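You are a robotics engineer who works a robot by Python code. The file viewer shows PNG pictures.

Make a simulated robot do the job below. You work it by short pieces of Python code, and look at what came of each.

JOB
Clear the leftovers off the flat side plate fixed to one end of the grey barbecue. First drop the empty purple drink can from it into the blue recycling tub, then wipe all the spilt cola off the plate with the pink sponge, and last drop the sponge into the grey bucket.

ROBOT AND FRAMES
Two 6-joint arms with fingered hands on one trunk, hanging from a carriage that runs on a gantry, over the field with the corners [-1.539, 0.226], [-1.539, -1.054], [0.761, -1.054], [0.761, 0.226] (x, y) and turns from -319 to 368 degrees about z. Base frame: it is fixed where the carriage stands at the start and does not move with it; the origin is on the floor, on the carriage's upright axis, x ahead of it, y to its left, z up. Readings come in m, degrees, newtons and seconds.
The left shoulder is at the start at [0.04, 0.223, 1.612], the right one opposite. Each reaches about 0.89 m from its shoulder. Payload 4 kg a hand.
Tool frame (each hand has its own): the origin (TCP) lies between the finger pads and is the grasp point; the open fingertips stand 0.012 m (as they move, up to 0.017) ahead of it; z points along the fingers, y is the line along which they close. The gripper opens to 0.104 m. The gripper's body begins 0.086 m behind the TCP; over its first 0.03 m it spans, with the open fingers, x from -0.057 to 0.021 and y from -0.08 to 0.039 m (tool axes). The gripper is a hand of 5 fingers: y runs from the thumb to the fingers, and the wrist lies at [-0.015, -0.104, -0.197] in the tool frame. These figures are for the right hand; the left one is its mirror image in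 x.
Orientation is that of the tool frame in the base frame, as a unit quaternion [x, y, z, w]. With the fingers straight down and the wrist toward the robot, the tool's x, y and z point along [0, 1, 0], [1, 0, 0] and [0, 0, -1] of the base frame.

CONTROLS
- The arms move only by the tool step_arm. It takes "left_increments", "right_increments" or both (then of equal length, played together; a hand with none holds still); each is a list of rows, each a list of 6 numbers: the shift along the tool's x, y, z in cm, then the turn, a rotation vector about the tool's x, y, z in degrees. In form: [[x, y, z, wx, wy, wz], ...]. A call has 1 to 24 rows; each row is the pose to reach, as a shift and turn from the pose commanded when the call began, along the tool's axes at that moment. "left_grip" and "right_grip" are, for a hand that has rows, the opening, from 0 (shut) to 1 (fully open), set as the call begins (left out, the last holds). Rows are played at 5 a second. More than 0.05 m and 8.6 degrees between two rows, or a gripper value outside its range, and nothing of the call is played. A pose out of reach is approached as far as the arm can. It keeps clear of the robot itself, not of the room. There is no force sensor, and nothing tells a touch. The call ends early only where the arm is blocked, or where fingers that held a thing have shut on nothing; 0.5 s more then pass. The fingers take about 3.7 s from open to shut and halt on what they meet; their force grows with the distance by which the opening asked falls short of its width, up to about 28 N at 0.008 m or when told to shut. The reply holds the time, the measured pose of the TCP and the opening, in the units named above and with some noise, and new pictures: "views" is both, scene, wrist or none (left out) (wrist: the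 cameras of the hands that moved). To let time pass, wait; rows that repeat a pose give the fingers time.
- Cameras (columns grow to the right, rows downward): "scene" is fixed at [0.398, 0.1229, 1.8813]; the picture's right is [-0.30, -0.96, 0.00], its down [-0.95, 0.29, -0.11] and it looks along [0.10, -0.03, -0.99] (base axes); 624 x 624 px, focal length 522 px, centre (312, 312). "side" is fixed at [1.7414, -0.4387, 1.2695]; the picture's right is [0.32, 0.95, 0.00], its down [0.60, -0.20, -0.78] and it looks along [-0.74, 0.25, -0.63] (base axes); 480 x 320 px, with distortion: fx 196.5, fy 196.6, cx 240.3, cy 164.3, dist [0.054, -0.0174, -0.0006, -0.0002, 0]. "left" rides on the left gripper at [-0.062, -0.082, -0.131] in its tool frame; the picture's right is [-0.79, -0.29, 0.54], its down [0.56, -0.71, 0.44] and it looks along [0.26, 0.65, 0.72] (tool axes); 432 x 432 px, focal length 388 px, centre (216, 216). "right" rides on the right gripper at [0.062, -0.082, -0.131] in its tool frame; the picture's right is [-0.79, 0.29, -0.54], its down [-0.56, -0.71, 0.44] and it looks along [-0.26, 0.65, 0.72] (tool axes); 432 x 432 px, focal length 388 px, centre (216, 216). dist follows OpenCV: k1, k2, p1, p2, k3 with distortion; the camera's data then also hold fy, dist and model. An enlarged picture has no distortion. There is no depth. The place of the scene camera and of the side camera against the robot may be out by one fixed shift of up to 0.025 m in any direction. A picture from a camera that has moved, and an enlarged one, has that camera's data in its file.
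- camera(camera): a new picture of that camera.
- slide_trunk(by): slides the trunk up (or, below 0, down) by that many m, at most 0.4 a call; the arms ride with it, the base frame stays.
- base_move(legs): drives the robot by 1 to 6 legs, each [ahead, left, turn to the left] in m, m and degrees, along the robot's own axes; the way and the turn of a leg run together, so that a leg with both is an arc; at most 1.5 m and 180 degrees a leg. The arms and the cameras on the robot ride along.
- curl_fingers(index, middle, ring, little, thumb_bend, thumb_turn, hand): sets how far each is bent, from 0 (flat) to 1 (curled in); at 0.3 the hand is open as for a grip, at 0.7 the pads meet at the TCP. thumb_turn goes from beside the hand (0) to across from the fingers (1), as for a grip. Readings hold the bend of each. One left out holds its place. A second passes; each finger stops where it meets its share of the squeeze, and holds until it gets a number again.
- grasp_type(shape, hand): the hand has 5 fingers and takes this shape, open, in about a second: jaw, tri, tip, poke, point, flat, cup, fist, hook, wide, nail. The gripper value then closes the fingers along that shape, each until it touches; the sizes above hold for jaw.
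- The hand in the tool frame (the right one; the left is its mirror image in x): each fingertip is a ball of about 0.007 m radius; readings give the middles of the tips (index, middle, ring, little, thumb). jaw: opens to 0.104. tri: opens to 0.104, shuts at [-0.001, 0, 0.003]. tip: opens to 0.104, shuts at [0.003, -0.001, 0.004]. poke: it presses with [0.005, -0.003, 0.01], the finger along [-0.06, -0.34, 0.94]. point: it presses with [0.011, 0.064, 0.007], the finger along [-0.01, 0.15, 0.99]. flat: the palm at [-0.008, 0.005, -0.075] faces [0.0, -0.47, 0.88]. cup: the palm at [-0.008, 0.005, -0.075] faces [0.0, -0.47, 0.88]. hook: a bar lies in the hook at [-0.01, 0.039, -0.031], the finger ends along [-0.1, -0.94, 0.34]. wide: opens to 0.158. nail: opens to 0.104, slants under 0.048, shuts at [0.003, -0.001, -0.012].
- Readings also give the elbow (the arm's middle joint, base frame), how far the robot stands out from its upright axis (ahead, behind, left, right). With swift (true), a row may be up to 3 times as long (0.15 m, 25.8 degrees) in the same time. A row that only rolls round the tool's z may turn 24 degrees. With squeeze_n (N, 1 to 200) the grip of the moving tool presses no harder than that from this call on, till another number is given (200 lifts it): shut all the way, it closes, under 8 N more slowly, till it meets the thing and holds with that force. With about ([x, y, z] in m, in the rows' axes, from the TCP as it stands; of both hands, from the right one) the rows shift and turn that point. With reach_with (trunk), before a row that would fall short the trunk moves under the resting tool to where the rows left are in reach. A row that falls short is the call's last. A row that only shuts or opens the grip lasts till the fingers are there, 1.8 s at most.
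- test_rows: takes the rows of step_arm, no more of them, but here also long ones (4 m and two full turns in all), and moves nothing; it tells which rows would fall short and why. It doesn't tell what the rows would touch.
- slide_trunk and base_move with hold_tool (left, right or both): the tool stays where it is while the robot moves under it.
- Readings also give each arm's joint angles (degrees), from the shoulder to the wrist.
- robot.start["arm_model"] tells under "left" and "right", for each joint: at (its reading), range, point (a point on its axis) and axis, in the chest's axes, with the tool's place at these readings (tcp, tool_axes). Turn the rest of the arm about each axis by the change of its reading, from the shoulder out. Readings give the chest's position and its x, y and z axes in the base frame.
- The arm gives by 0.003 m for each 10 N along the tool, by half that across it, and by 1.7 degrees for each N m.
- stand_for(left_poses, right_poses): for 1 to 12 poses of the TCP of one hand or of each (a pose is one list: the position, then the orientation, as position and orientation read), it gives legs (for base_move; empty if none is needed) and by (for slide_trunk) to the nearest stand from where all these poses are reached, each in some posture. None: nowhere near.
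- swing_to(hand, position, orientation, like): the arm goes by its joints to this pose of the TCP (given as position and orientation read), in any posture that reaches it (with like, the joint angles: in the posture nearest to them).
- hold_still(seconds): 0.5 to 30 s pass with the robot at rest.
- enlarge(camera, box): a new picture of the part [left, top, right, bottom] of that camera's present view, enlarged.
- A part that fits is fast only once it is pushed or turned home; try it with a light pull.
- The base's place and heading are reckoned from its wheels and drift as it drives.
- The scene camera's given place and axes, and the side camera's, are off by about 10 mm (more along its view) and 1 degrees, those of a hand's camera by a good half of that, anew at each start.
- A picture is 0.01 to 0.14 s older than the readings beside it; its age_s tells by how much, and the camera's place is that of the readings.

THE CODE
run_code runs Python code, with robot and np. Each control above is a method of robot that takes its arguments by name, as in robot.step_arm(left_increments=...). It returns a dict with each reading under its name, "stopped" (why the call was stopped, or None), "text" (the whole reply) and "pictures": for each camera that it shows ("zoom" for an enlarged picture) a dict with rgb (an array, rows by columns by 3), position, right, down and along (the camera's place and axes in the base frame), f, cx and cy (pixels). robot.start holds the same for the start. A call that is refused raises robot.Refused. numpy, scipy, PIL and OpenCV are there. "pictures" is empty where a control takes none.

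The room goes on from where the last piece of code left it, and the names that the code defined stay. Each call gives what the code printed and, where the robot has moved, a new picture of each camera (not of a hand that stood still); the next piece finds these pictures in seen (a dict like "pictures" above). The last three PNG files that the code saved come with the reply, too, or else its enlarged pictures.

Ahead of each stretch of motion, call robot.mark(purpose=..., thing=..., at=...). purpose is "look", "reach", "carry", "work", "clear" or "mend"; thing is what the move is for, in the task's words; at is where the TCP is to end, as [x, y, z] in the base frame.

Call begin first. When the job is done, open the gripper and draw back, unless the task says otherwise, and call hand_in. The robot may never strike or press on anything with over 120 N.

Request:
begin()

```text
The code runs in /workdir/runs/start0.
t: 0.0
left_position: [0.3207, 0.4921, 0.9791]
left_orientation: [0.707, 0.707, 0.0, 0.0]
left_opening: 0.1036
left_shape: jaw
left_bend: [0.3, 0.3, 0.3, 0.3, 0.3, 0.98]
left_fingertips: [[-0.0099, 0.0579, 0.0031], [0.0099, 0.0594, 0.0038], [0.0311, 0.0595, 0.0001], [0.0556, 0.0546, -0.0185], [0.0, -0.0594, 0.0023]]
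left_joint angles: [-23.1, 34.2, 0.0, 86.1, 38.5, -26.7, -4.9]
left_elbow: [-0.0453, 0.4142, 1.3395]
right_position: [0.5841, -0.213, 0.9456]
right_orientation: [0.707, 0.707, 0.0, 0.0]
right_opening: 0.1039
right_shape: jaw
right_bend: [0.3, 0.3, 0.3, 0.3, 0.3, 0.98]
right_fingertips: [[0.0107, 0.0582, 0.003], [-0.0099, 0.0586, 0.0043], [-0.0316, 0.0594, 0.0005], [-0.055, 0.0552, -0.0182], [0.0002, -0.0593, 0.0015]]
right_joint angles: [27.0, 6.1, 0.0, 31.3, -163.9, 22.0, 166.0]
right_elbow: [0.2226, -0.2602, 1.3197]
trunk travel left (down, up): [-0.785, 0.015]
robot x, y, heading: [-0.0016, 0.0054, -0.3]
stands out: [0.661, 0.116, 0.555, 0.335]
chest position: [-0.0005, -0.0004, 1.6117]
chest axes: [[1.0, 0.0, 0.0], [0.0, 1.0, 0.0], [0.0, 0.0, 1.0]]
at 0 s; pictures: scene, right, left, side
```

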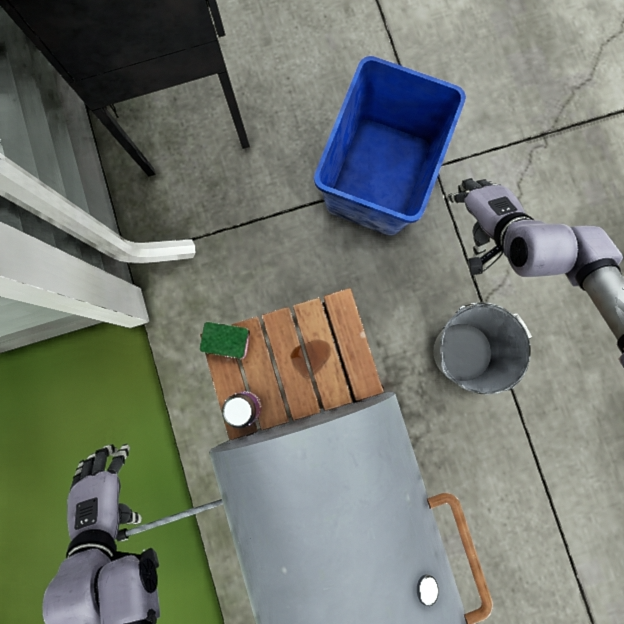

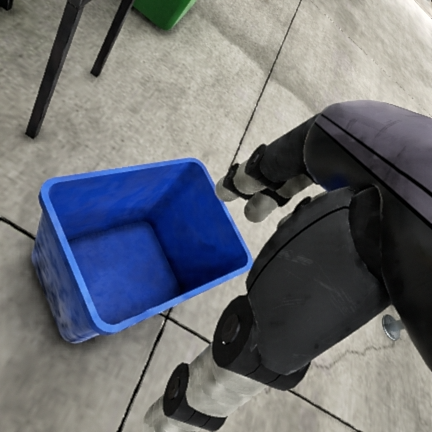

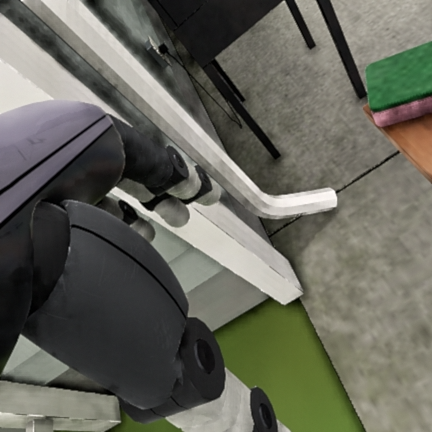

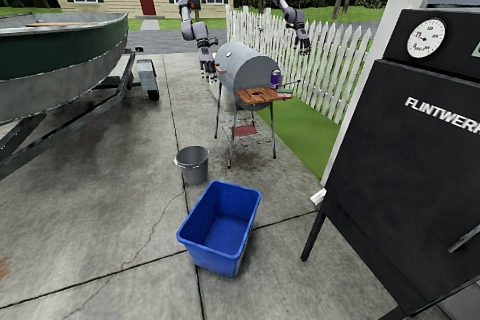

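```python
from PIL import Image
import json
S=robot.start
print({k:v for k,v in S.items() if k not in('pictures','text')})
for k,p in S['pictures'].items():
    print(k,{a:b for a,b in p.items() if a!='rgb'})
z1=robot.enlarge(camera='scene',box=[180,270,400,490])['pictures']['zoom']
z2=robot.enlarge(camera='side',box=[225,50,305,130])['pictures']['zoom']
for z in (z1,z2): print({a:b for a,b in z.items() if a!='rgb'}, z['rgb'].shape)
```

```text
{'stopped': None, 't': 0.0, 'left_position': [0.3207, 0.4921, 0.9791], 'left_orientation': [0.707, 0.707, 0.0, 0.0], 'left_opening': 0.1036, 'left_shape': 'jaw', 'left_bend': [0.3, 0.3, 0.3, 0.3, 0.3, 0.98], 'left_fingertips': [[-0.0099, 0.0579, 0.0031], [0.0099, 0.0594, 0.0038], [0.0311, 0.0595, 0.0001], [0.0556, 0.0546, -0.0185], [0.0, -0.0594, 0.0023]], 'left_joint angles': [-23.1, 34.2, 0.0, 86.1, 38.5, -26.7, -4.9], 'left_elbow': [-0.0453, 0.4142, 1.3395], 'right_position': [0.5841, -0.213, 0.9456], 'right_orientation': [0.707, 0.707, 0.0, 0.0], 'right_opening': 0.1039, 'right_shape': 'jaw', 'right_bend': [0.3, 0.3, 0.3, 0.3, 0.3, 0.98], 'right_fingertips': [[0.0107, 0.0582, 0.003], [-0.0099, 0.0586, 0.0043], [-0.0316, 0.0594, 0.0005], [-0.055, 0.0552, -0.0182], [0.0002, -0.0593, 0.0015]], 'right_joint angles': [27.0, 6.1, 0.0, 31.3, -163.9, 22.0, 166.0], 'right_elbow': [0.2226, -0.2602, 1.3197], 'trunk travel left (down, up)': [-0.785, 0.015], 'robot x, y, heading': [-0.0016, 0.0054, -0.3], 'stands out': [0.661, 0.116, 0.555, 0.335], 'chest position': [-0.0005, -0.0004, 1.6117], 'chest axes': [[1.0, 0.0, 0.0], [0.0, 1.0, 0.0], [0.0, 0.0, 1.0]], 'arm_model': {'left': {'at': [-23.13, 34.16, 0.0, 86.06, 38.5, -26.69, -4.92], 'range': [[-66.0, 170.0], [-23.0, 147.0], [0.0, 0.0], [2.0, 144.0], [-164.0, 164.0], [-115.0, 115.0], [-172.0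, 172.0]], 'point': [[0.04, 0.1524, 0.0], [0.04, 0.223, 0.0], [0.0064, 0.281, -0.0785], [-0.044, 0.4162, -0.2737], [0.0327, 0.437, -0.3398], [0.2165, 0.5074, -0.4363], [0.2496, 0.5074, -0.4802]], 'axis': [[0.0, -1.0, 0.0], [0.9196, 0.0, -0.3928], [0.0, 0.0, 0.0], [-0.2206, -0.8275, -0.5164], [-0.8951, -0.0386, 0.4441], [0.0685, -0.9963, 0.0516], [-0.6019, 0.0, 0.7986]], 'slides': [False, False, False, False, False, False, False], 'tcp': [0.3209, 0.4924, -0.6335], 'tool_axes': [[-0.0001, 1.0, 0.0], [1.0, 0.0001, 0.0001], [0.0001, 0.0, -1.0]]}, 'right': {'at': [27.01, 6.07, 0.0, 31.29, -163.87, 22.03, 166.04], 'range': [[-66.0, 170.0], [-23.0, 147.0], [0.0, 0.0], [2.0, 144.0], [-164.0, 164.0], [-115.0, 115.0], [-172.0, 172.0]], 'point': [[0.04, -0.1523, 0.0], [0.04, -0.223, 0.0], [0.0866, -0.2339, -0.0914], [0.2224, -0.2594, -0.2911], [0.2903, -0.27, -0.3683], [0.4806, -0.2282, -0.4687], [0.5137, -0.2282, -0.5126]], 'axis': [[0.0, -1.0, 0.0], [-0.8909, 0.0, -0.4542], [0.0, 0.0, 0.0], [-0.048, -0.9944, 0.0942], [0.8486, -0.0903, -0.5212], [0.1925, 0.9705, 0.1452], [0.6018, 0.0001, -0.7987]], 'slides': [False, False, False, False, False, False, False], 'tcp': [0.585, -0.2132, -0.6659], 'tool_axes': [[-0.0002, 1.0, 0.0], [1.0, 0.0002, -0.0001], [-0.0001, 0.0, -1.0]]}}}
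scene {'position': array([0.398 , 0.1229, 1.8813]), 'right': array([-0.2955, -0.9553,  0.    ]), 'down': array([-0.9496,  0.2938, -0.1096]), 'along': array([ 0.1047, -0.0324, -0.994 ]), 'f': 522.2, 'cx': 312.0, 'cy': 312.0, 'age_s': 0.034}
right {'position': array([ 0.5032, -0.1507,  1.076 ]), 'right': array([ 0.2903, -0.7888,  0.5418]), 'down': array([-0.7059, -0.5588, -0.4353]), 'along': array([ 0.6461, -0.256 , -0.719 ]), 'f': 388.5, 'cx': 216.0, 'cy': 216.0, 'age_s': 0.03}
left {'position': array([0.2391, 0.4304, 1.1112]), 'right': array([-0.2883, -0.7879, -0.5443]), 'down': array([-0.7055,  0.5591, -0.4356]), 'along': array([ 0.6474,  0.2584, -0.7171]), 'f': 388.5, 'cx': 216.0, 'cy': 216.0, 'age_s': 0.045}
side {'position': array([ 1.7414, -0.4387,  1.2695]), 'right': array([0.318 , 0.9481, 0.    ]), 'down': array([ 0.5975, -0.2004, -0.7764]), 'along': array([-0.7361,  0.2469, -0.6302]), 'f': 196.5, 'cx': 240.3, 'cy': 164.3, 'fy': 196.6, 'dist': array([ 0.054 , -0.0174, -0.0006, -0.0002,  0.    ]), 'model': 'radial', 'age_s': 0.023}
{'position': array([0.398 , 0.1229, 1.8813]), 'right': array([-0.2955, -0.9553,  0.    ]), 'down': array([-0.9496,  0.2938, -0.1096]), 'along': array([ 0.1047, -0.0324, -0.994 ]), 'f': 1481.2, 'cx': 374.4, 'cy': 119.1, 'age_s': 0.034} (624, 624, 3)
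{'position': array([ 1.7414, -0.4387,  1.2695]), 'right': array([0.318 , 0.9481, 0.    ]), 'down': array([ 0.5975, -0.2004, -0.7764]), 'along': array([-0.7361,  0.2469, -0.6302]), 'f': 803.0, 'cx': 139.7, 'cy': 459.1, 'age_s': 0.023} (320, 480, 3)
at 0 s; pictures: 002_zoom.png, 003_zoom.png
```

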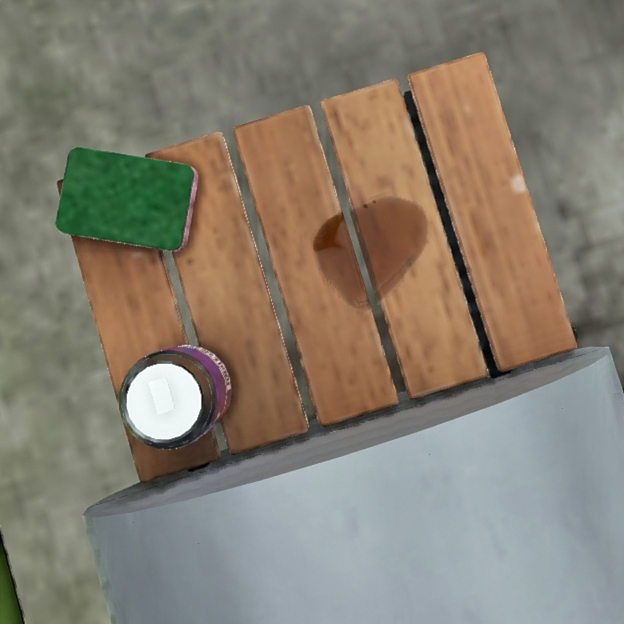

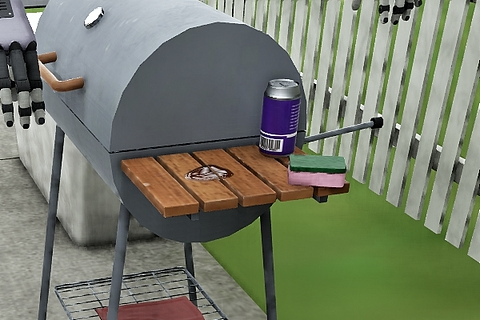

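```python
import cv2
from scipy.spatial.transform import Rotation as Rot, Slerp
def ray(p,u,v):
    if 'dist' in p and p.get('dist') is not None and np.any(np.array(p['dist'])!=0):
        K=np.array([[p['f'],0,p['cx']],[0,p.get('fy',p['f']),p['cy']],[0,0,1]])
        x,y=cv2.undistortPoints(np.array([[[u,v]]],float),K,np.array(p['dist']))[0,0]
    else:
        x=(u-p['cx'])/p['f'];y=(v-p['cy'])/p.get('fy',p['f'])
    d=np.array(p['along'])+x*np.array(p['right'])+y*np.array(p['down'])
    return np.array(p['position']),d/np.linalg.norm(d)
def onz(p,u,v,z):
    o,d=ray(p,u,v);return o+d*(z-o[2])/d[2]
def tri(*obs):
    A=np.zeros((3,3));b=np.zeros(3);rs=[ray(*o) for o in obs]
    for o,d in rs:
        M=np.eye(3)-np.outer(d,d);A+=M;b+=M@o
    x=np.linalg.solve(A,b)
    return x.round(4),[round(float(np.linalg.norm(np.cross(x-o,d))),4) for o,d in rs]
def proj(p,X):
    q=np.array(X)-p['position'];z=q@p['along']
    return np.array([p['cx']+p['f']*(q@p['right'])/z,p['cy']+p.get('fy',p['f'])*(q@p['down'])/z])
z3=robot.enlarge(camera='side',box=[236,66,296,106])['pictures']['zoom']
z4=robot.enlarge(camera='left',box=[312,20,432,200])['pictures']['zoom']
z5=robot.enlarge(camera='scene',box=[185,310,315,440])['pictures']['zoom']
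for n,z in (('a',z3),('b',z4),('c',z5)):
    im=Image.fromarray(z['rgb']);k=2 if n!='c' else 1.5
    im.resize((int(im.width*k),int(im.height*k)),Image.LANCZOS).save(n+'.png');print(im.size)
```

```text
(480, 320)
(432, 432)
(624, 624)
at 0 s; pictures: a.png, b.png, c.png
```

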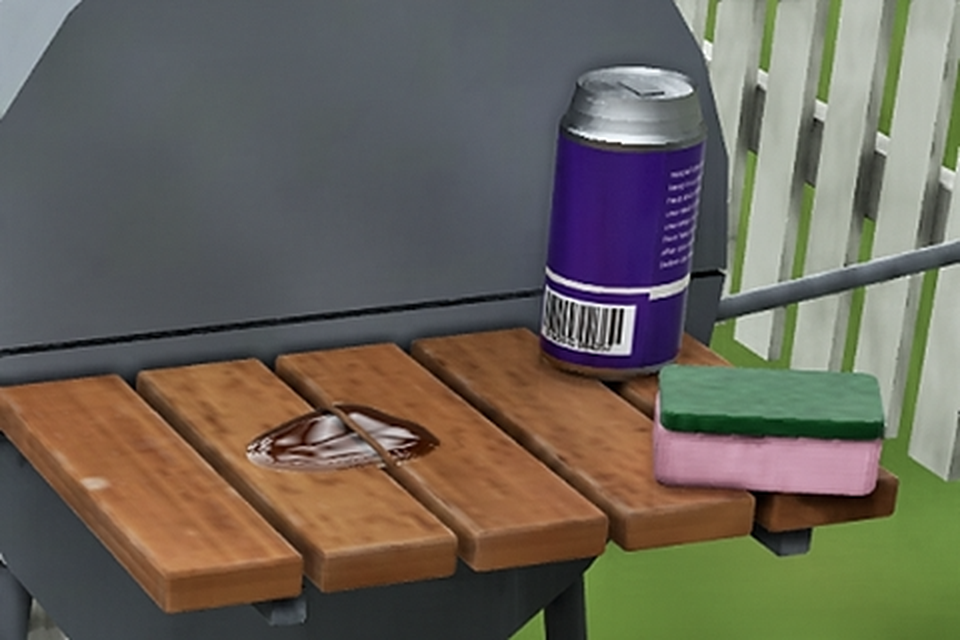

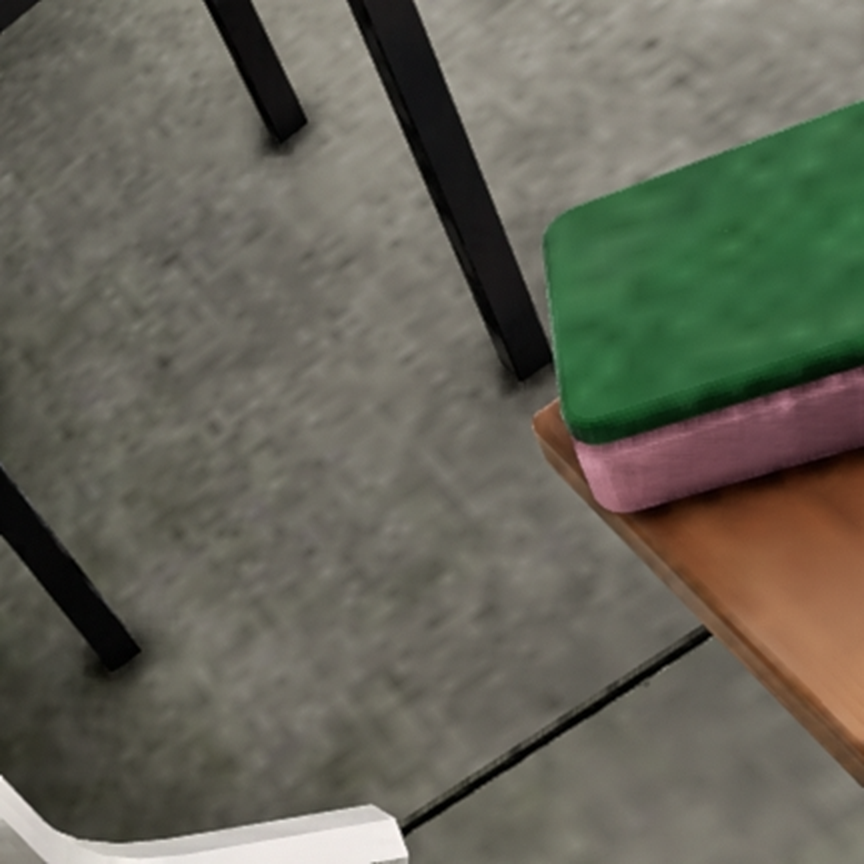

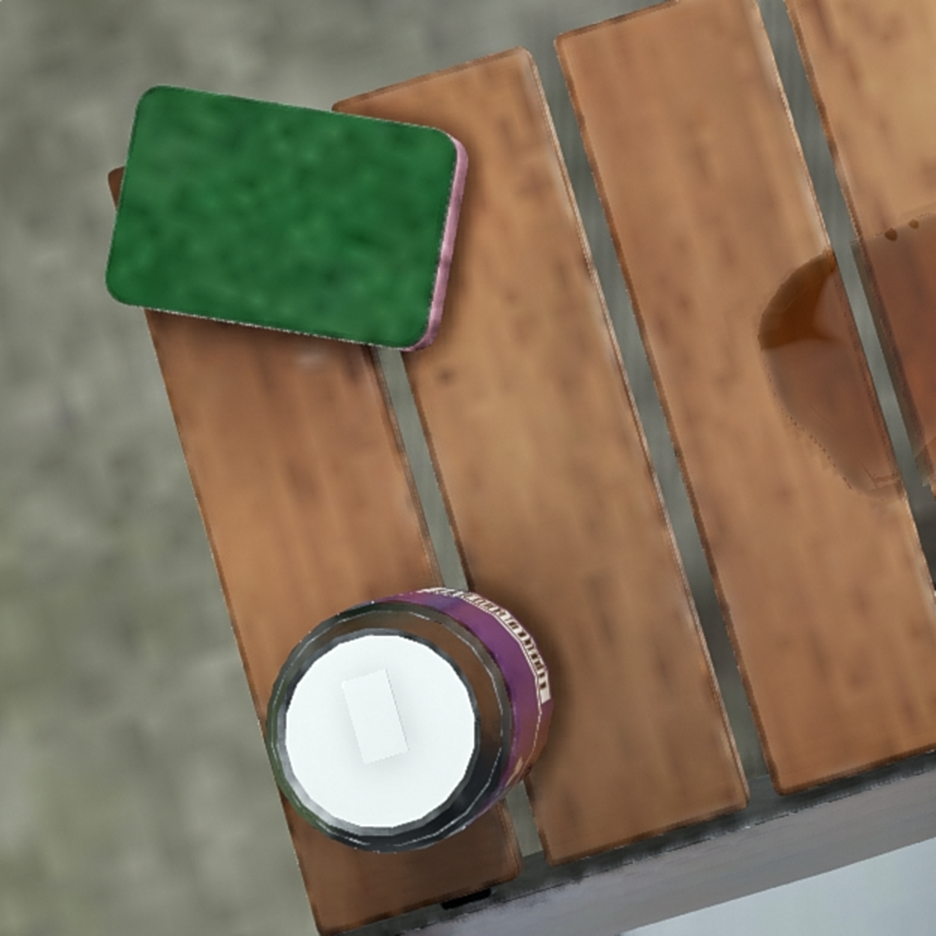

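```python
sc=S['pictures']['scene'];sd=S['pictures']['side'];lp=S['pictures']['left'];rp=S['pictures']['right']
print('far right corner',tri((z1,485,53),(z3,166/2,575/2)))
print('far left corner',tri((z5,108/1.5,172/1.5),(z3,896/2,477/2)), tri((z5,108/1.5,172/1.5),(z4,533/2,416/2)),tri((z3,896/2,477/2),(z4,533/2,416/2)))
print('white spot',tri((z1,518,184),(z3,95/2,484/2)))
print('can top',tri((z5,380/1.5,732/1.5),(z3,636/2,83/2)))
print('slat3 far left',tri((z1,234,128),(z3,608/2,516/2)))
print('slat 2 near left',tri((z1,411,398),(z3,257/2,359/2)))
print('sponge near-left top',tri((z5,108/1.5,298/1.5),(z4,575/2,423/2)),tri((z5,108/1.5,298/1.5),(z3,876/2,374/2)),tri((z4,575/2,423/2),(z3,876/2,374/2)))
def tips(R,h):
    r=Rot.from_quat(R[h+'_orientation']);return np.array(R[h+'_position'])+r.apply(R[h+'_fingertips'])
from PIL import ImageDraw
def draw(p,pts,name,k=1.5,col='red'):
    im=Image.fromarray(p['rgb']);im=im.resize((int(im.width*k),int(im.height*k)),Image.LANCZOS);d=ImageDraw.Draw(im)
    for X in pts:
        u,v=proj(p,X)*k;d.ellipse([u-3,v-3,u+3,v+3],outline=col,width=2)
    if name: im.save(name)
    return im
z6=robot.enlarge(camera='scene',box=[50,430,170,550])['pictures']['zoom']
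z7=robot.enlarge(camera='scene',box=[425,160,545,280])['pictures']['zoom']
z8=robot.enlarge(camera='side',box=[180,40,246,84])['pictures']['zoom']
z9=robot.enlarge(camera='side',box=[270,20,336,64])['pictures']['zoom']
def cat(ims,name):
    W=sum(i.width for i in ims);H=max(i.height for i in ims);o=Image.new('RGB',(W,H));x=0
    for i in ims:o.paste(i,(x,0));x+=i.width
    o.save(name)
cat([draw(z6,tips(S,'left'),None,1.2),draw(z7,tips(S,'right'),None,1.2)],'a.png')
cat([draw(z8,tips(S,'right'),None,1.7),draw(z9,tips(S,'left'),None,1.7)],'b.png')
```

```text
far right corner (array([ 0.5421, -0.002 ,  0.7632]), [0.0077, 0.0077])
far left corner (array([0.5454, 0.3366, 0.7639]), [0.0078, 0.0078]) (array([0.5459, 0.338 , 0.7702]), [0.0105, 0.0105]) (array([0.5535, 0.3436, 0.7676]), [0.0028, 0.0028])
white spot (array([0.4388, 0.0036, 0.7645]), [0.0065, 0.0065])
can top (array([0.3671, 0.2851, 0.8876]), [0.0067, 0.0067])
slat3 far left (array([0.5444, 0.1976, 0.7636]), [0.0081, 0.0081])
slat 2 near left (array([0.3111, 0.1285, 0.7651]), [0.0069, 0.0069])
sponge near-left top (array([0.5071, 0.3416, 0.8034]), [0.0105, 0.0105]) (array([0.5068, 0.3417, 0.7955]), [0.0089, 0.0089]) (array([0.5165, 0.3477, 0.7996]), [0.0016, 0.0016])
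at 0 s; pictures: a.png, b.png
```

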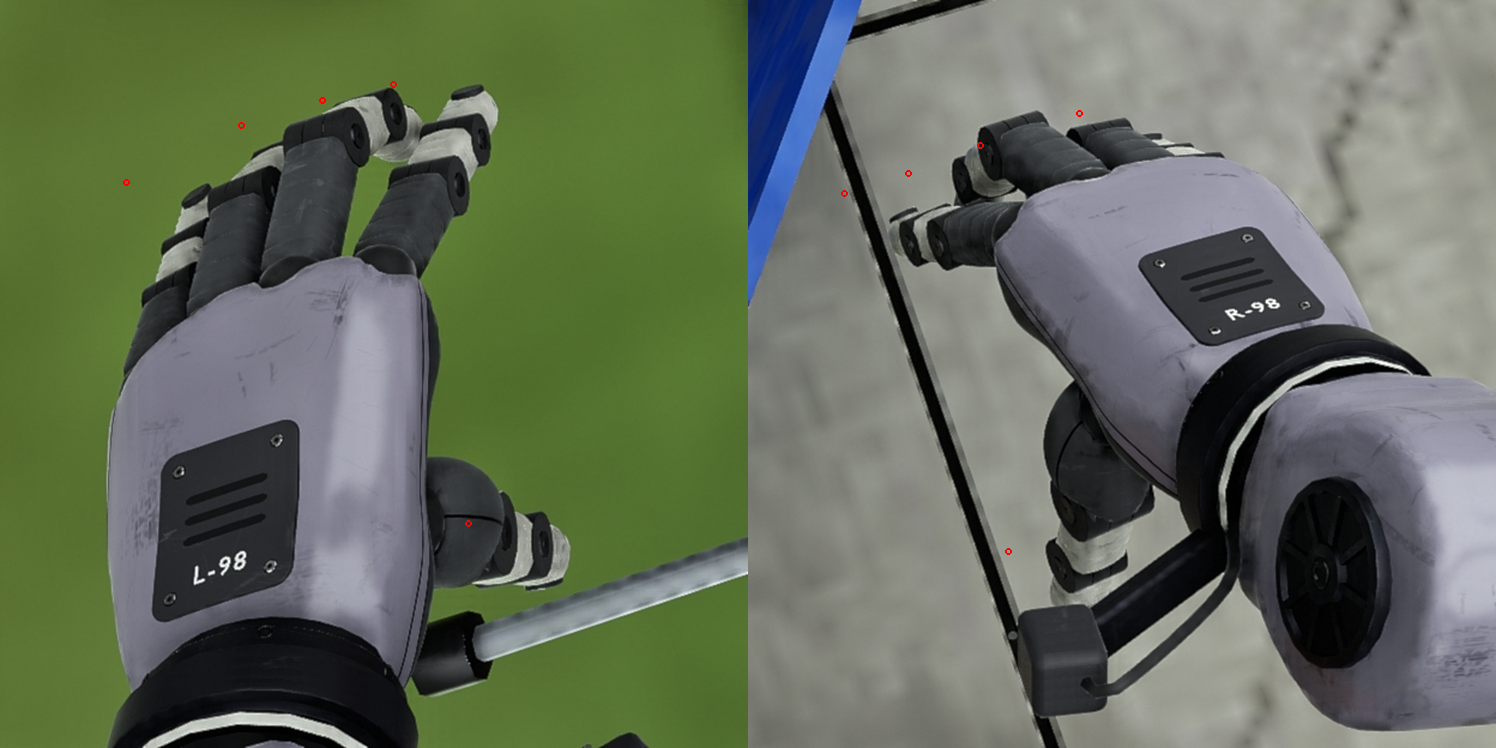

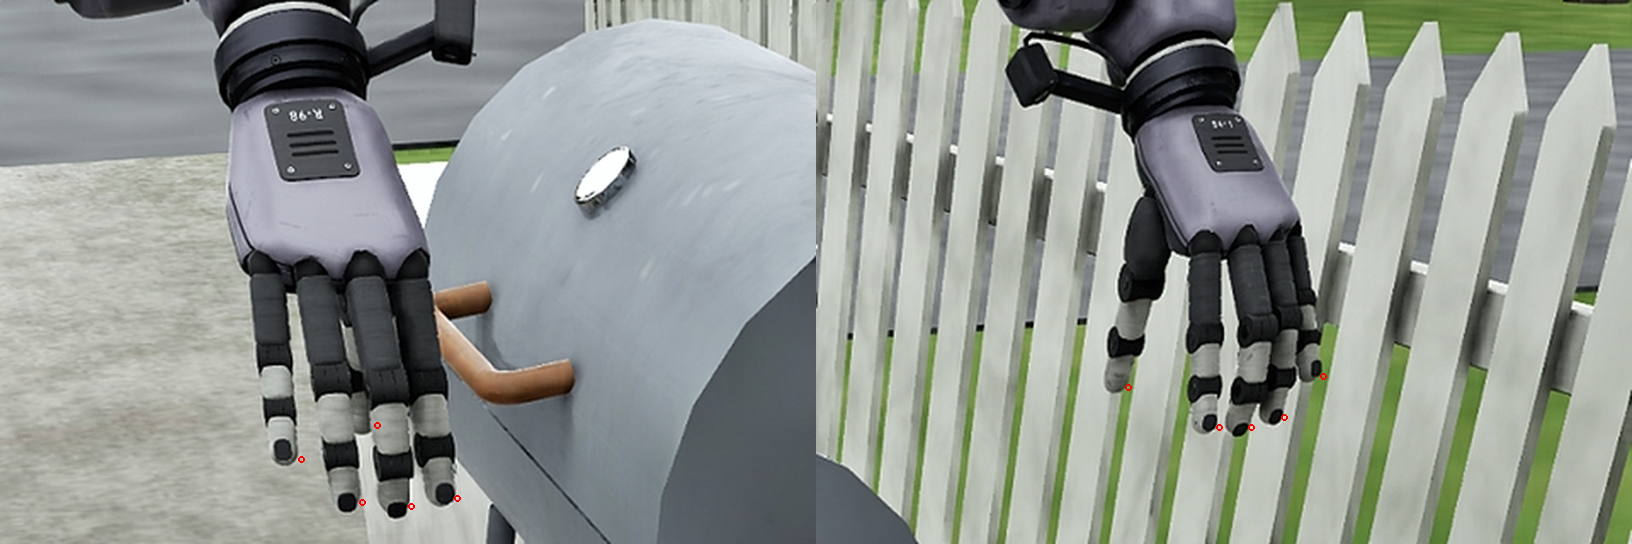

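```python
z10=robot.enlarge(camera='scene',box=[290,40,500,250])['pictures']['zoom']
z11=robot.enlarge(camera='side',box=[120,140,330,280])['pictures']['zoom']
z12=robot.enlarge(camera='right',box=[10,120,270,380])['pictures']['zoom']
z13=robot.enlarge(camera='scene',box=[420,285,550,415])['pictures']['zoom']
cat([draw(z10,[],None,1.5),draw(z13,[],None,1)],'a.png')
draw(z11,[],'b.png',3)
draw(z12,[],'c.png',2)
```

```text
at 0 s; pictures: a.png, b.png, c.png
```

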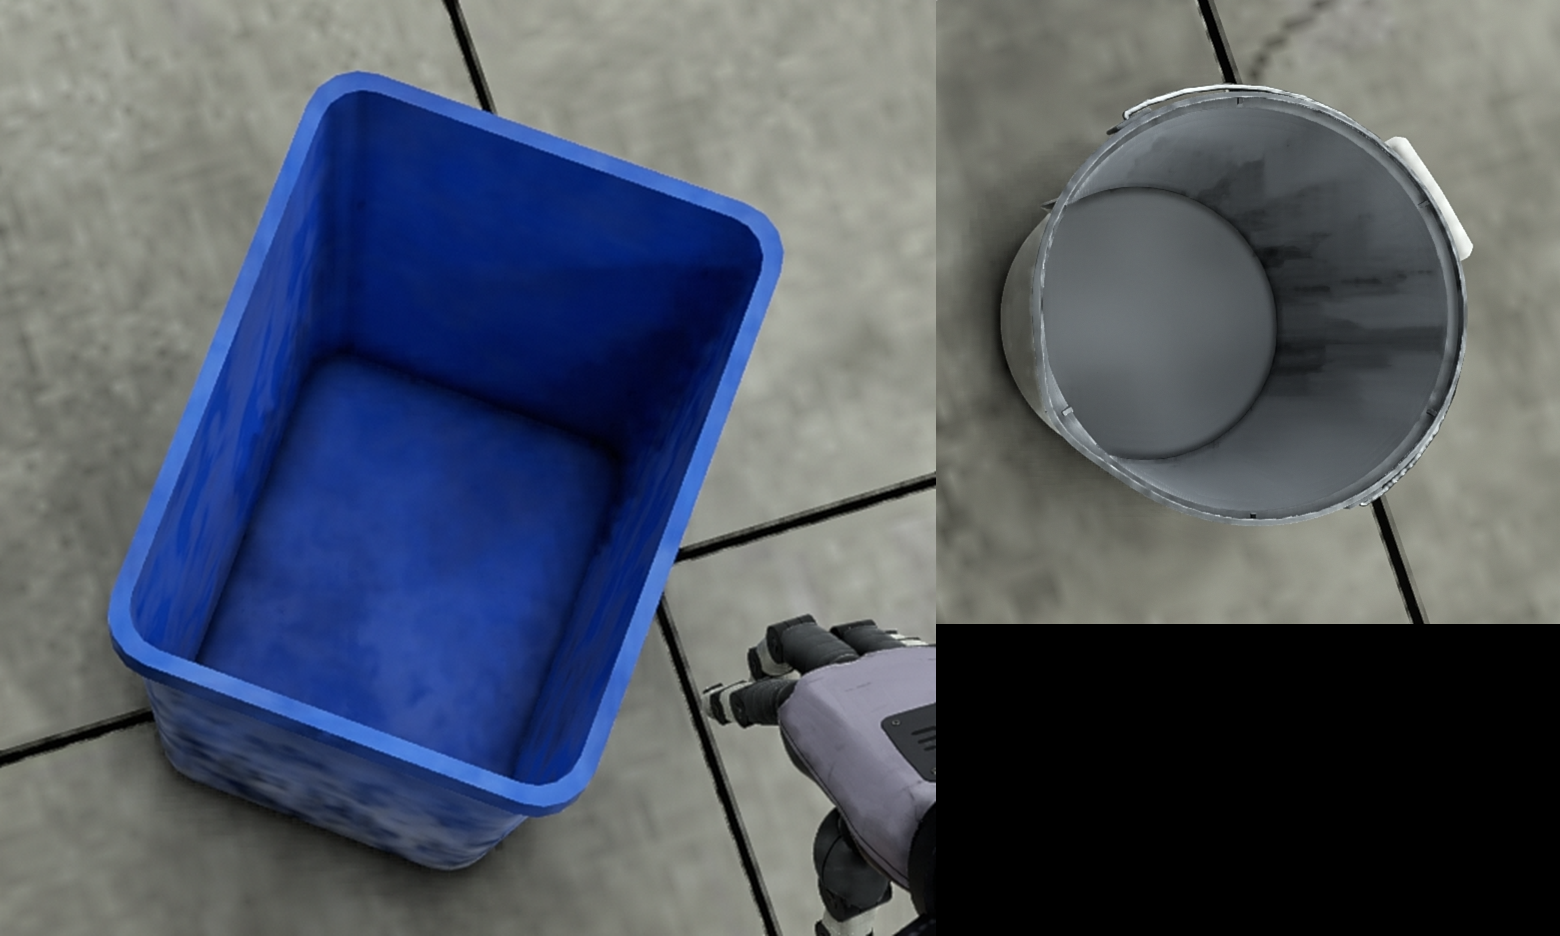

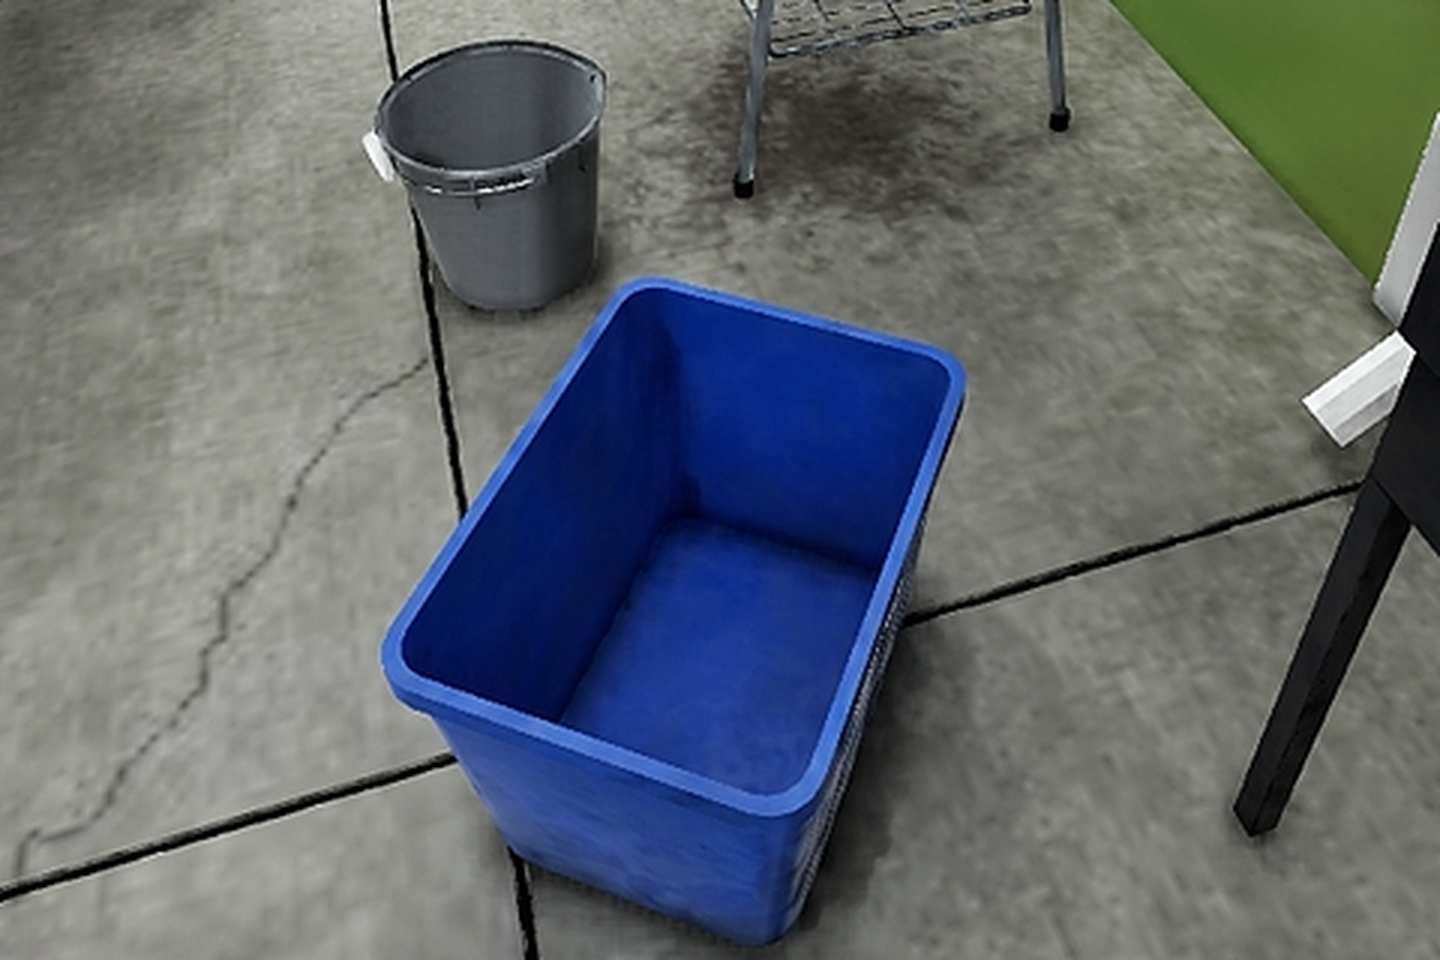

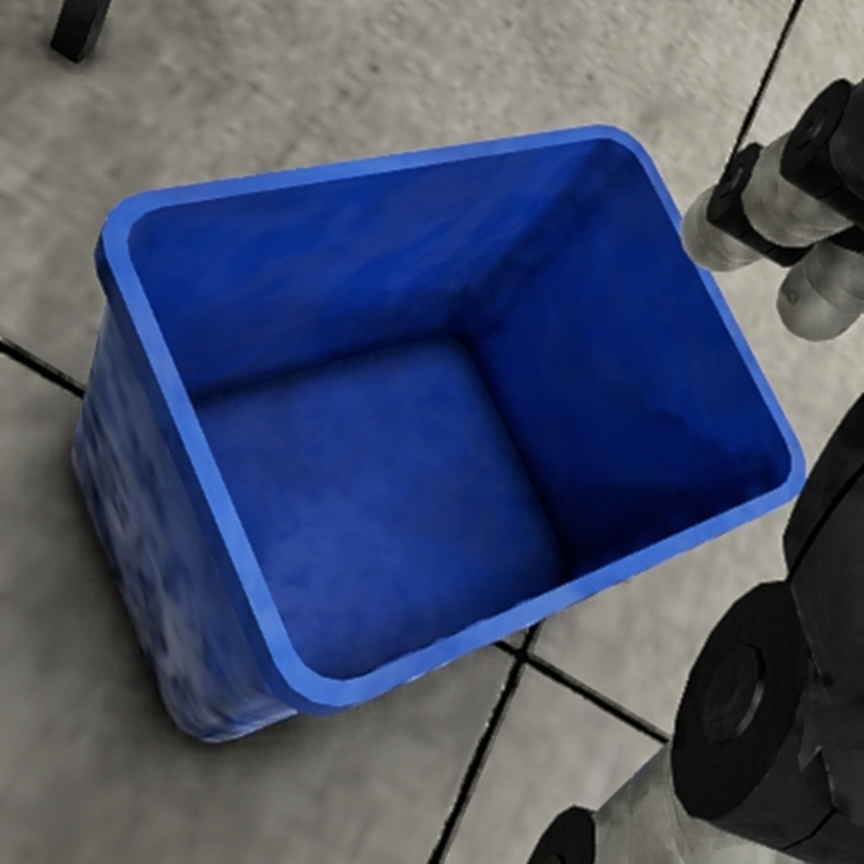

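```python
from scipy.optimize import least_squares
def O(cam,p,u,v,k=1,R=None,w=1): return dict(cam=cam,p=p,u=u/k,v=v/k,R=R if R is not None else S,w=w)
tl=tips(S,'left');tr=tips(S,'right')
known=[(tl[0],O('scene',z6,474,112,1.2)),(tl[1],O('scene',z6,396,133,1.2)),(tl[4],O('scene',z6,545,550,1.2)),
(tr[0],O('scene',z7,167,236,1.2)),(tr[1],O('scene',z7,232,207,1.2,w=.5)),(tr[4],O('scene',z7,330,600,1.2,w=.5))]
for i,(u,v) in enumerate([(438,487),(393,497),(343,493),(283,448),(360,418)]): known.append((tr[i],O('side',z8,u,v,1.7)))
for i,(u,v) in enumerate([(1206,419),(1239,420),(1272,410),(1310,368),(1117,379)]): known.append((tl[i],O('side',z9,u-816,v,1.7)))
known+= [(tr[0],O('right',z12,722,230,2,w=.3)),(tr[1],O('right',z12,818,300,2,w=.3))]
pts={'FR':[O('scene',z1,485,53),O('side',z3,166,575,2)],
'FL':[O('scene',z5,108,172,1.5),O('side',z3,896,477,2),O('left',z4,533,416,2)],
'spot':[O('scene',z1,518,184),O('side',z3,95,484,2)],
'cantop':[O('scene',z5,380,732,1.5),O('side',z3,636,83,2)],
's3':[O('scene',z1,234,128),O('side',z3,608,516,2)],
's2':[O('scene',z1,411,398),O('side',z3,257,359,2)],
'spNL':[O('scene',z5,111,295,1.5),O('left',z4,575,420,2),O('side',z3,874,374,2)],
'A':[O('scene',z10,340,85,1.5,w=.6),O('side',z11,783,803,3,w=.4),O('right',z12,617,136,2,w=.4)],
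'B':[O('scene',z10,765,228,1.5,w=.6),O('side',z11,396,668,3,w=.4),O('right',z12,796,482,2,w=.4)],
'C':[O('scene',z10,563,793,1.5,w=.6),O('side',z11,640,286,3,w=.4),O('right',z12,318,690,2,w=.4)],
'D':[O('scene',z10,126,638,1.5,w=.6),O('side',z11,953,362,3,w=.4),O('right',z12,124,214,2,w=.4)],
'foot':[O('scene',sc,245.5,145,w=.4),O('side',z11,1256,818,3,w=.4),O('left',z4,527,362,2,w=.4),O('right',z12,73,48,2,w=.4)],
}
floorpts=['foot'];platepts=['FR','FL','spot','s3','s2']
cams=['scene','side','left','right']
def corr(cam,p,c,R=None):
    q=dict(p);t=c[:3];w=c[3:]
    if cam in('left','right'):
        M=np.array([p['right'],p['down'],p['along']]).T;t=M@t;w=M@w
    r=Rot.from_rotvec(w);q['position']=np.array(p['position'])+t
    for k in('right','down','along'):q[k]=r.apply(p[k])
    return q
def BA():
    names=list(pts)
    x0=np.concatenate([np.zeros(24)]+[tri(*[(o['p'],o['u'],o['v']) for o in pts[n]])[0] for n in names])
    def e(X,o,C):
        q=corr(o['cam'],o['p'],C[o['cam']]);return (proj(q,X)-[o['u'],o['v']])/q['f']/0.0012*o['w']
    def res(x):
        C={c:x[6*i:6*i+6] for i,c in enumerate(cams)};P=dict(zip(names,x[24:].reshape(-1,3)));r=[]
        for c in cams:
            s=(0.016,np.radians(.8)) if c in('scene','side') else (0.004,np.radians(.5))
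            r+=list(C[c][:3]/s[0])+list(C[c][3:]/s[1])
        for X,o in known:r+=list(e(X,o,C))
        for n in names:
            for o in pts[n]:r+=list(e(P[n],o,C))
        for n in floorpts:r.append(P[n][2]/0.005)
        m=np.mean([P[n][2] for n in platepts])
        for n in platepts:r.append((P[n][2]-m)/0.001)
        return np.array(r)
    s=least_squares(res,x0,loss='soft_l1');x=s.x
    C={c:x[6*i:6*i+6] for i,c in enumerate(cams)};P=dict(zip(names,x[24:].reshape(-1,3)))
    for c in cams:print(c,(C[c][:3]*1000).round(1),np.degrees(C[c][3:]).round(2))
    for n in names:print(n,P[n].round(4),[np.linalg.norm(e(P[n],o,C)).round(1) for o in pts[n]])
    print([np.linalg.norm(e(X,o,C)).round(1) for X,o in known])
    return C,P
np.set_printoptions(suppress=True,legacy='1.25') if np.__version__>='2' else np.set_printoptions(suppress=True)
C,P=BA()
```

```text
scene [9.4 6.4 4.4] [ 0.55 -0.4   0.28]
side [ 8.   9.6 -2.4] [-0.06 -0.    0.14]
left [-1.9  0.7  0.9] [-0.27 -0.06  0.09]
right [ 3.5  3.5 -4.9] [ 0.13 -0.21  0.09]
FR [0.558  0.0085 0.7629] [0.3, 0.4]
FL [0.5581 0.3488 0.763 ] [0.7, 0.7, 0.1]
spot [0.4544 0.0141 0.7631] [0.3, 0.4]
cantop [0.3795 0.2959 0.886 ] [0.2, 0.3]
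s3 [0.5585 0.2087 0.763 ] [0.0, 0.1]
s2 [0.3252 0.1389 0.7631] [0.1, 0.2]
spNL [0.5202 0.3516 0.7958] [0.3, 0.1, 0.5]
A [ 1.3065 -0.3059  0.3249] [0.3, 1.8, 2.2]
B [ 1.1113 -0.56    0.3207] [1.8, 0.6, 1.6]
C [ 0.7694 -0.295   0.3286] [0.9, 0.4, 0.4]
D [ 0.9657 -0.0424  0.3339] [2.3, 0.2, 0.8]
foot [ 1.3032  0.1411 -0.0007] [0.4, 0.4, 0.2, 0.6]
[1.0, 1.4, 0.6, 0.2, 1.1, 0.8, 0.5, 0.2, 0.1, 0.6, 0.7, 0.2, 0.5, 0.3, 0.2, 0.2, 0.4, 0.6]
at 0 s; pictures: none, as the robot has not moved
```

```python
def cc(cam,p): return corr(cam,p,C[cam])
Z1,Z5,Z13=[cc('scene',z) for z in (z1,z5,z13)];Z2,Z3,Z11=[cc('side',z) for z in (z2,z3,z11)];SC=cc('scene',sc);SD=cc('side',sd)
zp=0.763
print('sponge edges')
E={n:[onz(Z5,u/1.5,v/1.5,0.796) for u,v in l] for n,l in dict(far=[(175,86),(430,125)],near=[(135,304),(395,347)],left=[(136,110),(106,275)],right=[(456,155),(427,325)]).items()}
for n,l in E.items(): d=l[1]-l[0];print(n,l[0].round(4),l[1].round(4),np.degrees(np.arctan2(d[1],d[0])).round(1))
print('centre',np.mean([x for l in E.values() for x in l],0), np.linalg.norm(np.mean(E['far'],0)-np.mean(E['near'],0)),np.linalg.norm(np.mean(E['left'],0)-np.mean(E['right'],0)))
cola=np.array([onz(Z1,u,v,zp) for u,v in[(313,245),(322,222),(341,211),(365,200),(390,196),(415,204),(427,228),(420,255),(400,278),(378,298),(362,307),(345,299),(325,275)]]);print(cola.round(3))
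print('wall/plate near',onz(Z1,141,482,zp),onz(Z1,577,349,zp))
print('can dia', np.linalg.norm(onz(Z5,268/1.5,728/1.5,0.866)-onz(Z5,512/1.5,728/1.5,0.866)), onz(Z5,390/1.5,727/1.5,0.866))
def onx(p,u,v,x):
    o,d=ray(p,u,v);return o+d*(x-o[0])/d[0]
for x in(0.315,0.322):
  print([onx(Z2,u,v,x).round(3) for u,v in[(110,152),(130,80),(170,40),(215,22),(245,24),(280,47),(300,85),(306,130),(185,242)]])
print('top edge',onz(Z1,340,443,0.98),onz(Z1,85,516,0.8),onz(Z1,610,350,0.8))
print('knob',tri((SC,122,535),(Z2,377,123)))
print('handle',tri((SC,450,497),(Z2,56,85)))
print('bucket centre',tri((Z13,1253-936,307),(Z11,492/3,108/3)))
print([onz(Z13,u-936,v,0.24).round(3) for u,v in[(1040,307),(1466,307),(1253,92),(1253,524)]],onz(Z13,1140-936,322,0.01))
print('post foot',onz(SC,148,322,0),onz(SC,140,288,0),'smoker',onz(SC,150,173,0))
robot.enlarge(camera='side',box=[150,0,390,160])
```

```text
sponge edges
far [0.5729 0.3173 0.796 ] [0.5402 0.2492 0.796 ] -115.6
near [0.5152 0.3455 0.796 ] [0.4813 0.2767 0.796 ] -116.2
left [0.5695 0.3301 0.796 ] [0.5257 0.3513 0.796 ] 154.1
right [0.5296 0.2444 0.796 ] [0.4847 0.2661 0.796 ] 154.2
centre [0.52738951 0.29759683 0.796     ] 0.06466366390035089 0.09457071438170611
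[[0.456 0.176 0.763]
 [0.47  0.165 0.763]
 [0.474 0.149 0.763]
 [0.477 0.129 0.763]
 [0.474 0.11  0.763]
 [0.463 0.094 0.763]
 [0.443 0.09  0.763]
 [0.425 0.101 0.763]
 [0.413 0.121 0.763]
 [0.403 0.141 0.763]
 [0.4   0.154 0.763]
 [0.41  0.165 0.763]
 [0.431 0.174 0.763]]
wall/plate near [0.32461051 0.34909485 0.763     ] [0.32376059 0.00947724 0.763     ]
can dia 0.06539965855711664 [0.37950115 0.29650766 0.866     ]
[array([ 0.315, -0.01 ,  0.777]), array([0.315, 0.03 , 0.897]), array([0.315, 0.103, 0.955]), array([0.315, 0.185, 0.978]), array([0.315, 0.242, 0.971]), array([0.315, 0.315, 0.93 ]), array([0.315, 0.365, 0.862]), array([0.315, 0.389, 0.778]), array([0.315, 0.144, 0.582])]
[array([ 0.322, -0.012,  0.78 ]), array([0.322, 0.028, 0.899]), array([0.322, 0.1  , 0.957]), array([0.322, 0.182, 0.979]), array([0.322, 0.239, 0.973]), array([0.322, 0.311, 0.932]), array([0.322, 0.361, 0.864]), array([0.322, 0.385, 0.78 ]), array([0.322, 0.142, 0.585])]
top edge [0.32801789 0.18572802 0.98      ] [0.31601097 0.38691475 0.8       ] [ 0.31891184 -0.0091703   0.8       ]
knob (array([0.1988, 0.6271, 0.7363]), [0.0004, 0.0004])
handle (array([ 0.1022, -0.049 ,  0.8431]), [0.0052, 0.0052])
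bucket centre (array([ 0.3228, -0.3896,  0.2548]), [0.0012, 0.0012])
[array([ 0.362, -0.263,  0.24 ]), array([ 0.281, -0.528,  0.24 ]), array([ 0.456, -0.442,  0.24 ]), array([ 0.189, -0.35 ,  0.24 ])] [ 0.3236268  -0.38506121  0.01      ]
post foot [0.758922   0.66859582 0.        ] [0.88865201 0.66461985 0.        ] smoker [1.30128716 0.51688098 0.        ]
at 0 s; pictures: 015_zoom.png
```

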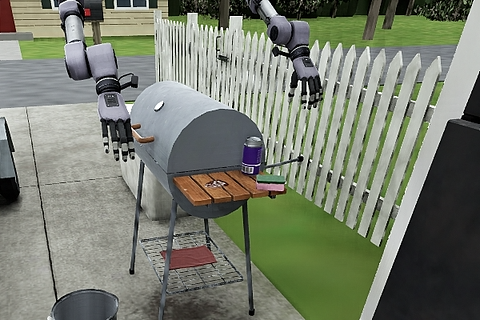

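```python
AM=S['arm_model']
def fk(h,q,pts_out=False):
    m=AM[h];Rm=np.eye(3);t=np.zeros(3);J=[]
    for i in range(7):
        a=np.array(m['axis'][i]);p=np.array(m['point'][i]);J.append(Rm@p+t)
        if np.linalg.norm(a)==0:continue
        r=Rot.from_rotvec(a/np.linalg.norm(a)*np.radians(q[i]-m['at'][i])).as_matrix()
        t=Rm@(p-r@p)+t;Rm=Rm@r
    X=Rm@np.array(m['tcp'])+t;A=Rm@np.array(m['tool_axes']).T
    return (X,A,np.array(J)) if pts_out else (X,A)
idx=[0,1,3,4,5,6]
def ik(h,X,r,q0,chest=(0,0,1.612),head=0):
    H=Rot.from_euler('z',head,degrees=True);Xl=H.inv().apply(np.array(X)-chest);rl=H.inv()*r
    rg=np.array(AM[h]['range'])[idx]
    def f(x):
        q=np.zeros(7);q[idx]=x;p,A=fk(h,q)
        return np.r_[(p-Xl)*1000,np.degrees((Rot.from_matrix(A)*rl.inv()).as_rotvec())*3]
    s=least_squares(f,np.clip(np.array(q0)[idx],rg[:,0]+.01,rg[:,1]-.01),bounds=(rg[:,0],rg[:,1]))
    q=np.zeros(7);q[idx]=s.x;return q,np.linalg.norm(s.fun)
R0=Rot.from_quat([.70711,.70711,0,0])
def ori(yaw,pitch=0,roll=0): return Rot.from_euler('z',yaw,degrees=True)*R0*Rot.from_euler('xy',[pitch,roll],degrees=True)
from scipy.interpolate import PchipInterpolator
def path(wps,ds=0.025,da=6.5,ease=True,n=None):
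    Ps=np.array([w[0] for w in wps]);Rs=Rot.concatenate([w[1] for w in wps])
    L=[max(np.linalg.norm(Ps[i+1]-Ps[i])/ds,np.degrees((Rs[i].inv()*Rs[i+1]).magnitude())/da,1e-3) for i in range(len(wps)-1)]
    s=np.r_[0,np.cumsum(L)];n=n or max(2,int(np.ceil(s[-1]*(1.25 if ease else 1))))
    u=np.linspace(0,1,n+1)[1:]
    if ease:u=0.5*u+0.5*(3*u**2-2*u**3)
    u=np.clip(u*s[-1],0,s[-1])
    f=PchipInterpolator(s,Ps);g=Slerp(s,Rs)
    return [(f(x),g(x)) for x in u]
def pose(R,h): return np.array(R[h+'_position']),Rot.from_quat(R[h+'_orientation'])
def rows(p0,poses):
    return [list(map(float,np.r_[p0[1].inv().apply(p-p0[0])*100,np.degrees((p0[1].inv()*r).as_rotvec())])) for p,r in poses]
cmd={h:pose(S,h) for h in('left','right')};last=S
def show(R,hs=('left',)):
    print('t',R['t'],'stopped',R['stopped'],'base',R['robot x, y, heading'],'chest',R['chest position'])
    for h in hs:
        r=Rot.from_quat(R[h+'_orientation'])*R0.inv()
        print(h,R[h+'_position'],'ypr',r.as_euler('ZYX',degrees=True).round(1),'open',R[h+'_opening'],'bend',R[h+'_bend'],'q',R[h+'_joint angles'],'elbow',R[h+'_elbow'])
def go(h,poses,**kw):
    global last
    R=robot.step_arm(**{h+'_increments':rows(cmd[h],poses)},**kw);last=R
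    cmd[h]=poses[-1] if R['stopped'] is None else pose(R,h)
    show(R,(h,));return R
def chk(h,poses,q0,step=2,**kw):
    q=q0
    for i,(p,r) in enumerate(poses):
        q,e=ik(h,p,r,q,**kw)
        if i%step==0 or i==len(poses)-1 or e>1:print(i,np.round(p,3),q.round(0),round(e,1))
    return q
can=np.array([0.3795,0.296])
for yaw in(-60,-75,-90):
    print(yaw)
    pp=path([cmd['left'],([0.365,0.36,0.98],ori(yaw*.75)),([0.377,0.296,0.935],ori(yaw)),([0.377,0.296,0.848],ori(yaw))])
    q=chk('left',pp,S['left_joint angles'],4);print(fk('left',q,True)[2].round(2)[3:]+[0,0,1.612])
    print(robot.test_rows(left_increments=rows(cmd['left'],pp[:24]))['text'][:300])
```

```text
-60
0 [0.324 0.484 0.979] [-23.  34.   0.  87.  41. -28. -10.] 0.0
4 [0.346 0.428 0.98 ] [-18.  32.   0.  89.  54. -38. -36.] 0.0
8 [0.367 0.352 0.979] [-10.  25.   0.  88.  58. -56. -61.] 0.0
12 [0.377 0.296 0.916] [  1.  15.   0.  69.  55. -60. -82.] 0.0
16 [0.377 0.296 0.848] [  16.   13.    0.   33.   64.  -51. -105.] 0.0
[[0.16  0.3   1.302]
 [0.22  0.32  1.212]
 [0.34  0.39  1.042]
 [0.35  0.37  1.002]]
every row is in reach
left fingertips at the last pose, as now bent (base frame): [[0.397, 0.241, 0.844], [0.415, 0.25, 0.843], [0.434, 0.261, 0.847], [0.452, 0.276, 0.865], [0.348, 0.347, 0.845]]
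-75
0 [0.323 0.487 0.979] [-23.  34.   0.  87.  42. -28. -10.] 0.0
4 [0.338 0.451 0.98 ] [-19.  34.   0.  87.  58. -36. -36.] 0.0
8 [0.356 0.394 0.98 ] [-11.  31.   0.  86.  64. -52. -61.] 0.0
12 [0.374 0.315 0.961] [ -1.  20.   0.  79.  57. -69. -82.] 0.0
16 [0.377 0.296 0.894] [  10.   14.    0.   53.   56.  -66. -102.] 0.0
19 [0.377 0.296 0.848] [  25.   12.    0.   20.   61.  -55. -121.] 7.4
[[0.21  0.3   1.322]
 [0.25  0.32  1.232]
 [0.36  0.39  1.052]
 [0.37  0.36  1.012]]
left hand would fall short: row 20 (row 20: the arm is stretched; short by 0.013 m and 0.0 degrees; the last pose is in reach with the trunk moved by -0.1 m; with reach_with the robot looks for a place from which the rows are in reach)
left fingertips at the last pose, as now bent (base frame): [[0.
-90
0 [0.323 0.488 0.979] [-23.  35.   0.  86.  42. -28. -10.] 0.0
4 [0.335 0.461 0.98 ] [-19.  36.   0.  86.  60. -35. -38.] 0.0
8 [0.351 0.415 0.98 ] [-12.  33.   0.  84.  68. -52. -64.] 0.0
12 [0.366 0.356 0.98 ] [ -2.  26.   0.  80.  64. -71. -84.] 0.0
16 [0.377 0.296 0.928] [  11.   14.    0.   59.   52.  -79. -108.] 0.0
20 [0.377 0.296 0.862] [  27.   12.    0.   19.   54.  -63. -128.] 9.3
21 [0.377 0.296 0.848] [  26.   11.    0.   19.   54.  -60. -129.] 17.2
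[[0.22  0.29  1.322]
 [0.26  0.31  1.232]
 [0.37  0.39  1.062]
 [0.38  0.36  1.012]]
left hand would fall short: row 21, 22 (row 21: the arm is stretched; short by 0.016 m and 0.0 degrees; the last pose is in reach with the trunk moved by -0.1 m; with reach_with the robot looks for a place from which the rows are in reach)
left fingertips at the last pose, as now bent (base frame):
at 0 s; pictures: scene, side
```

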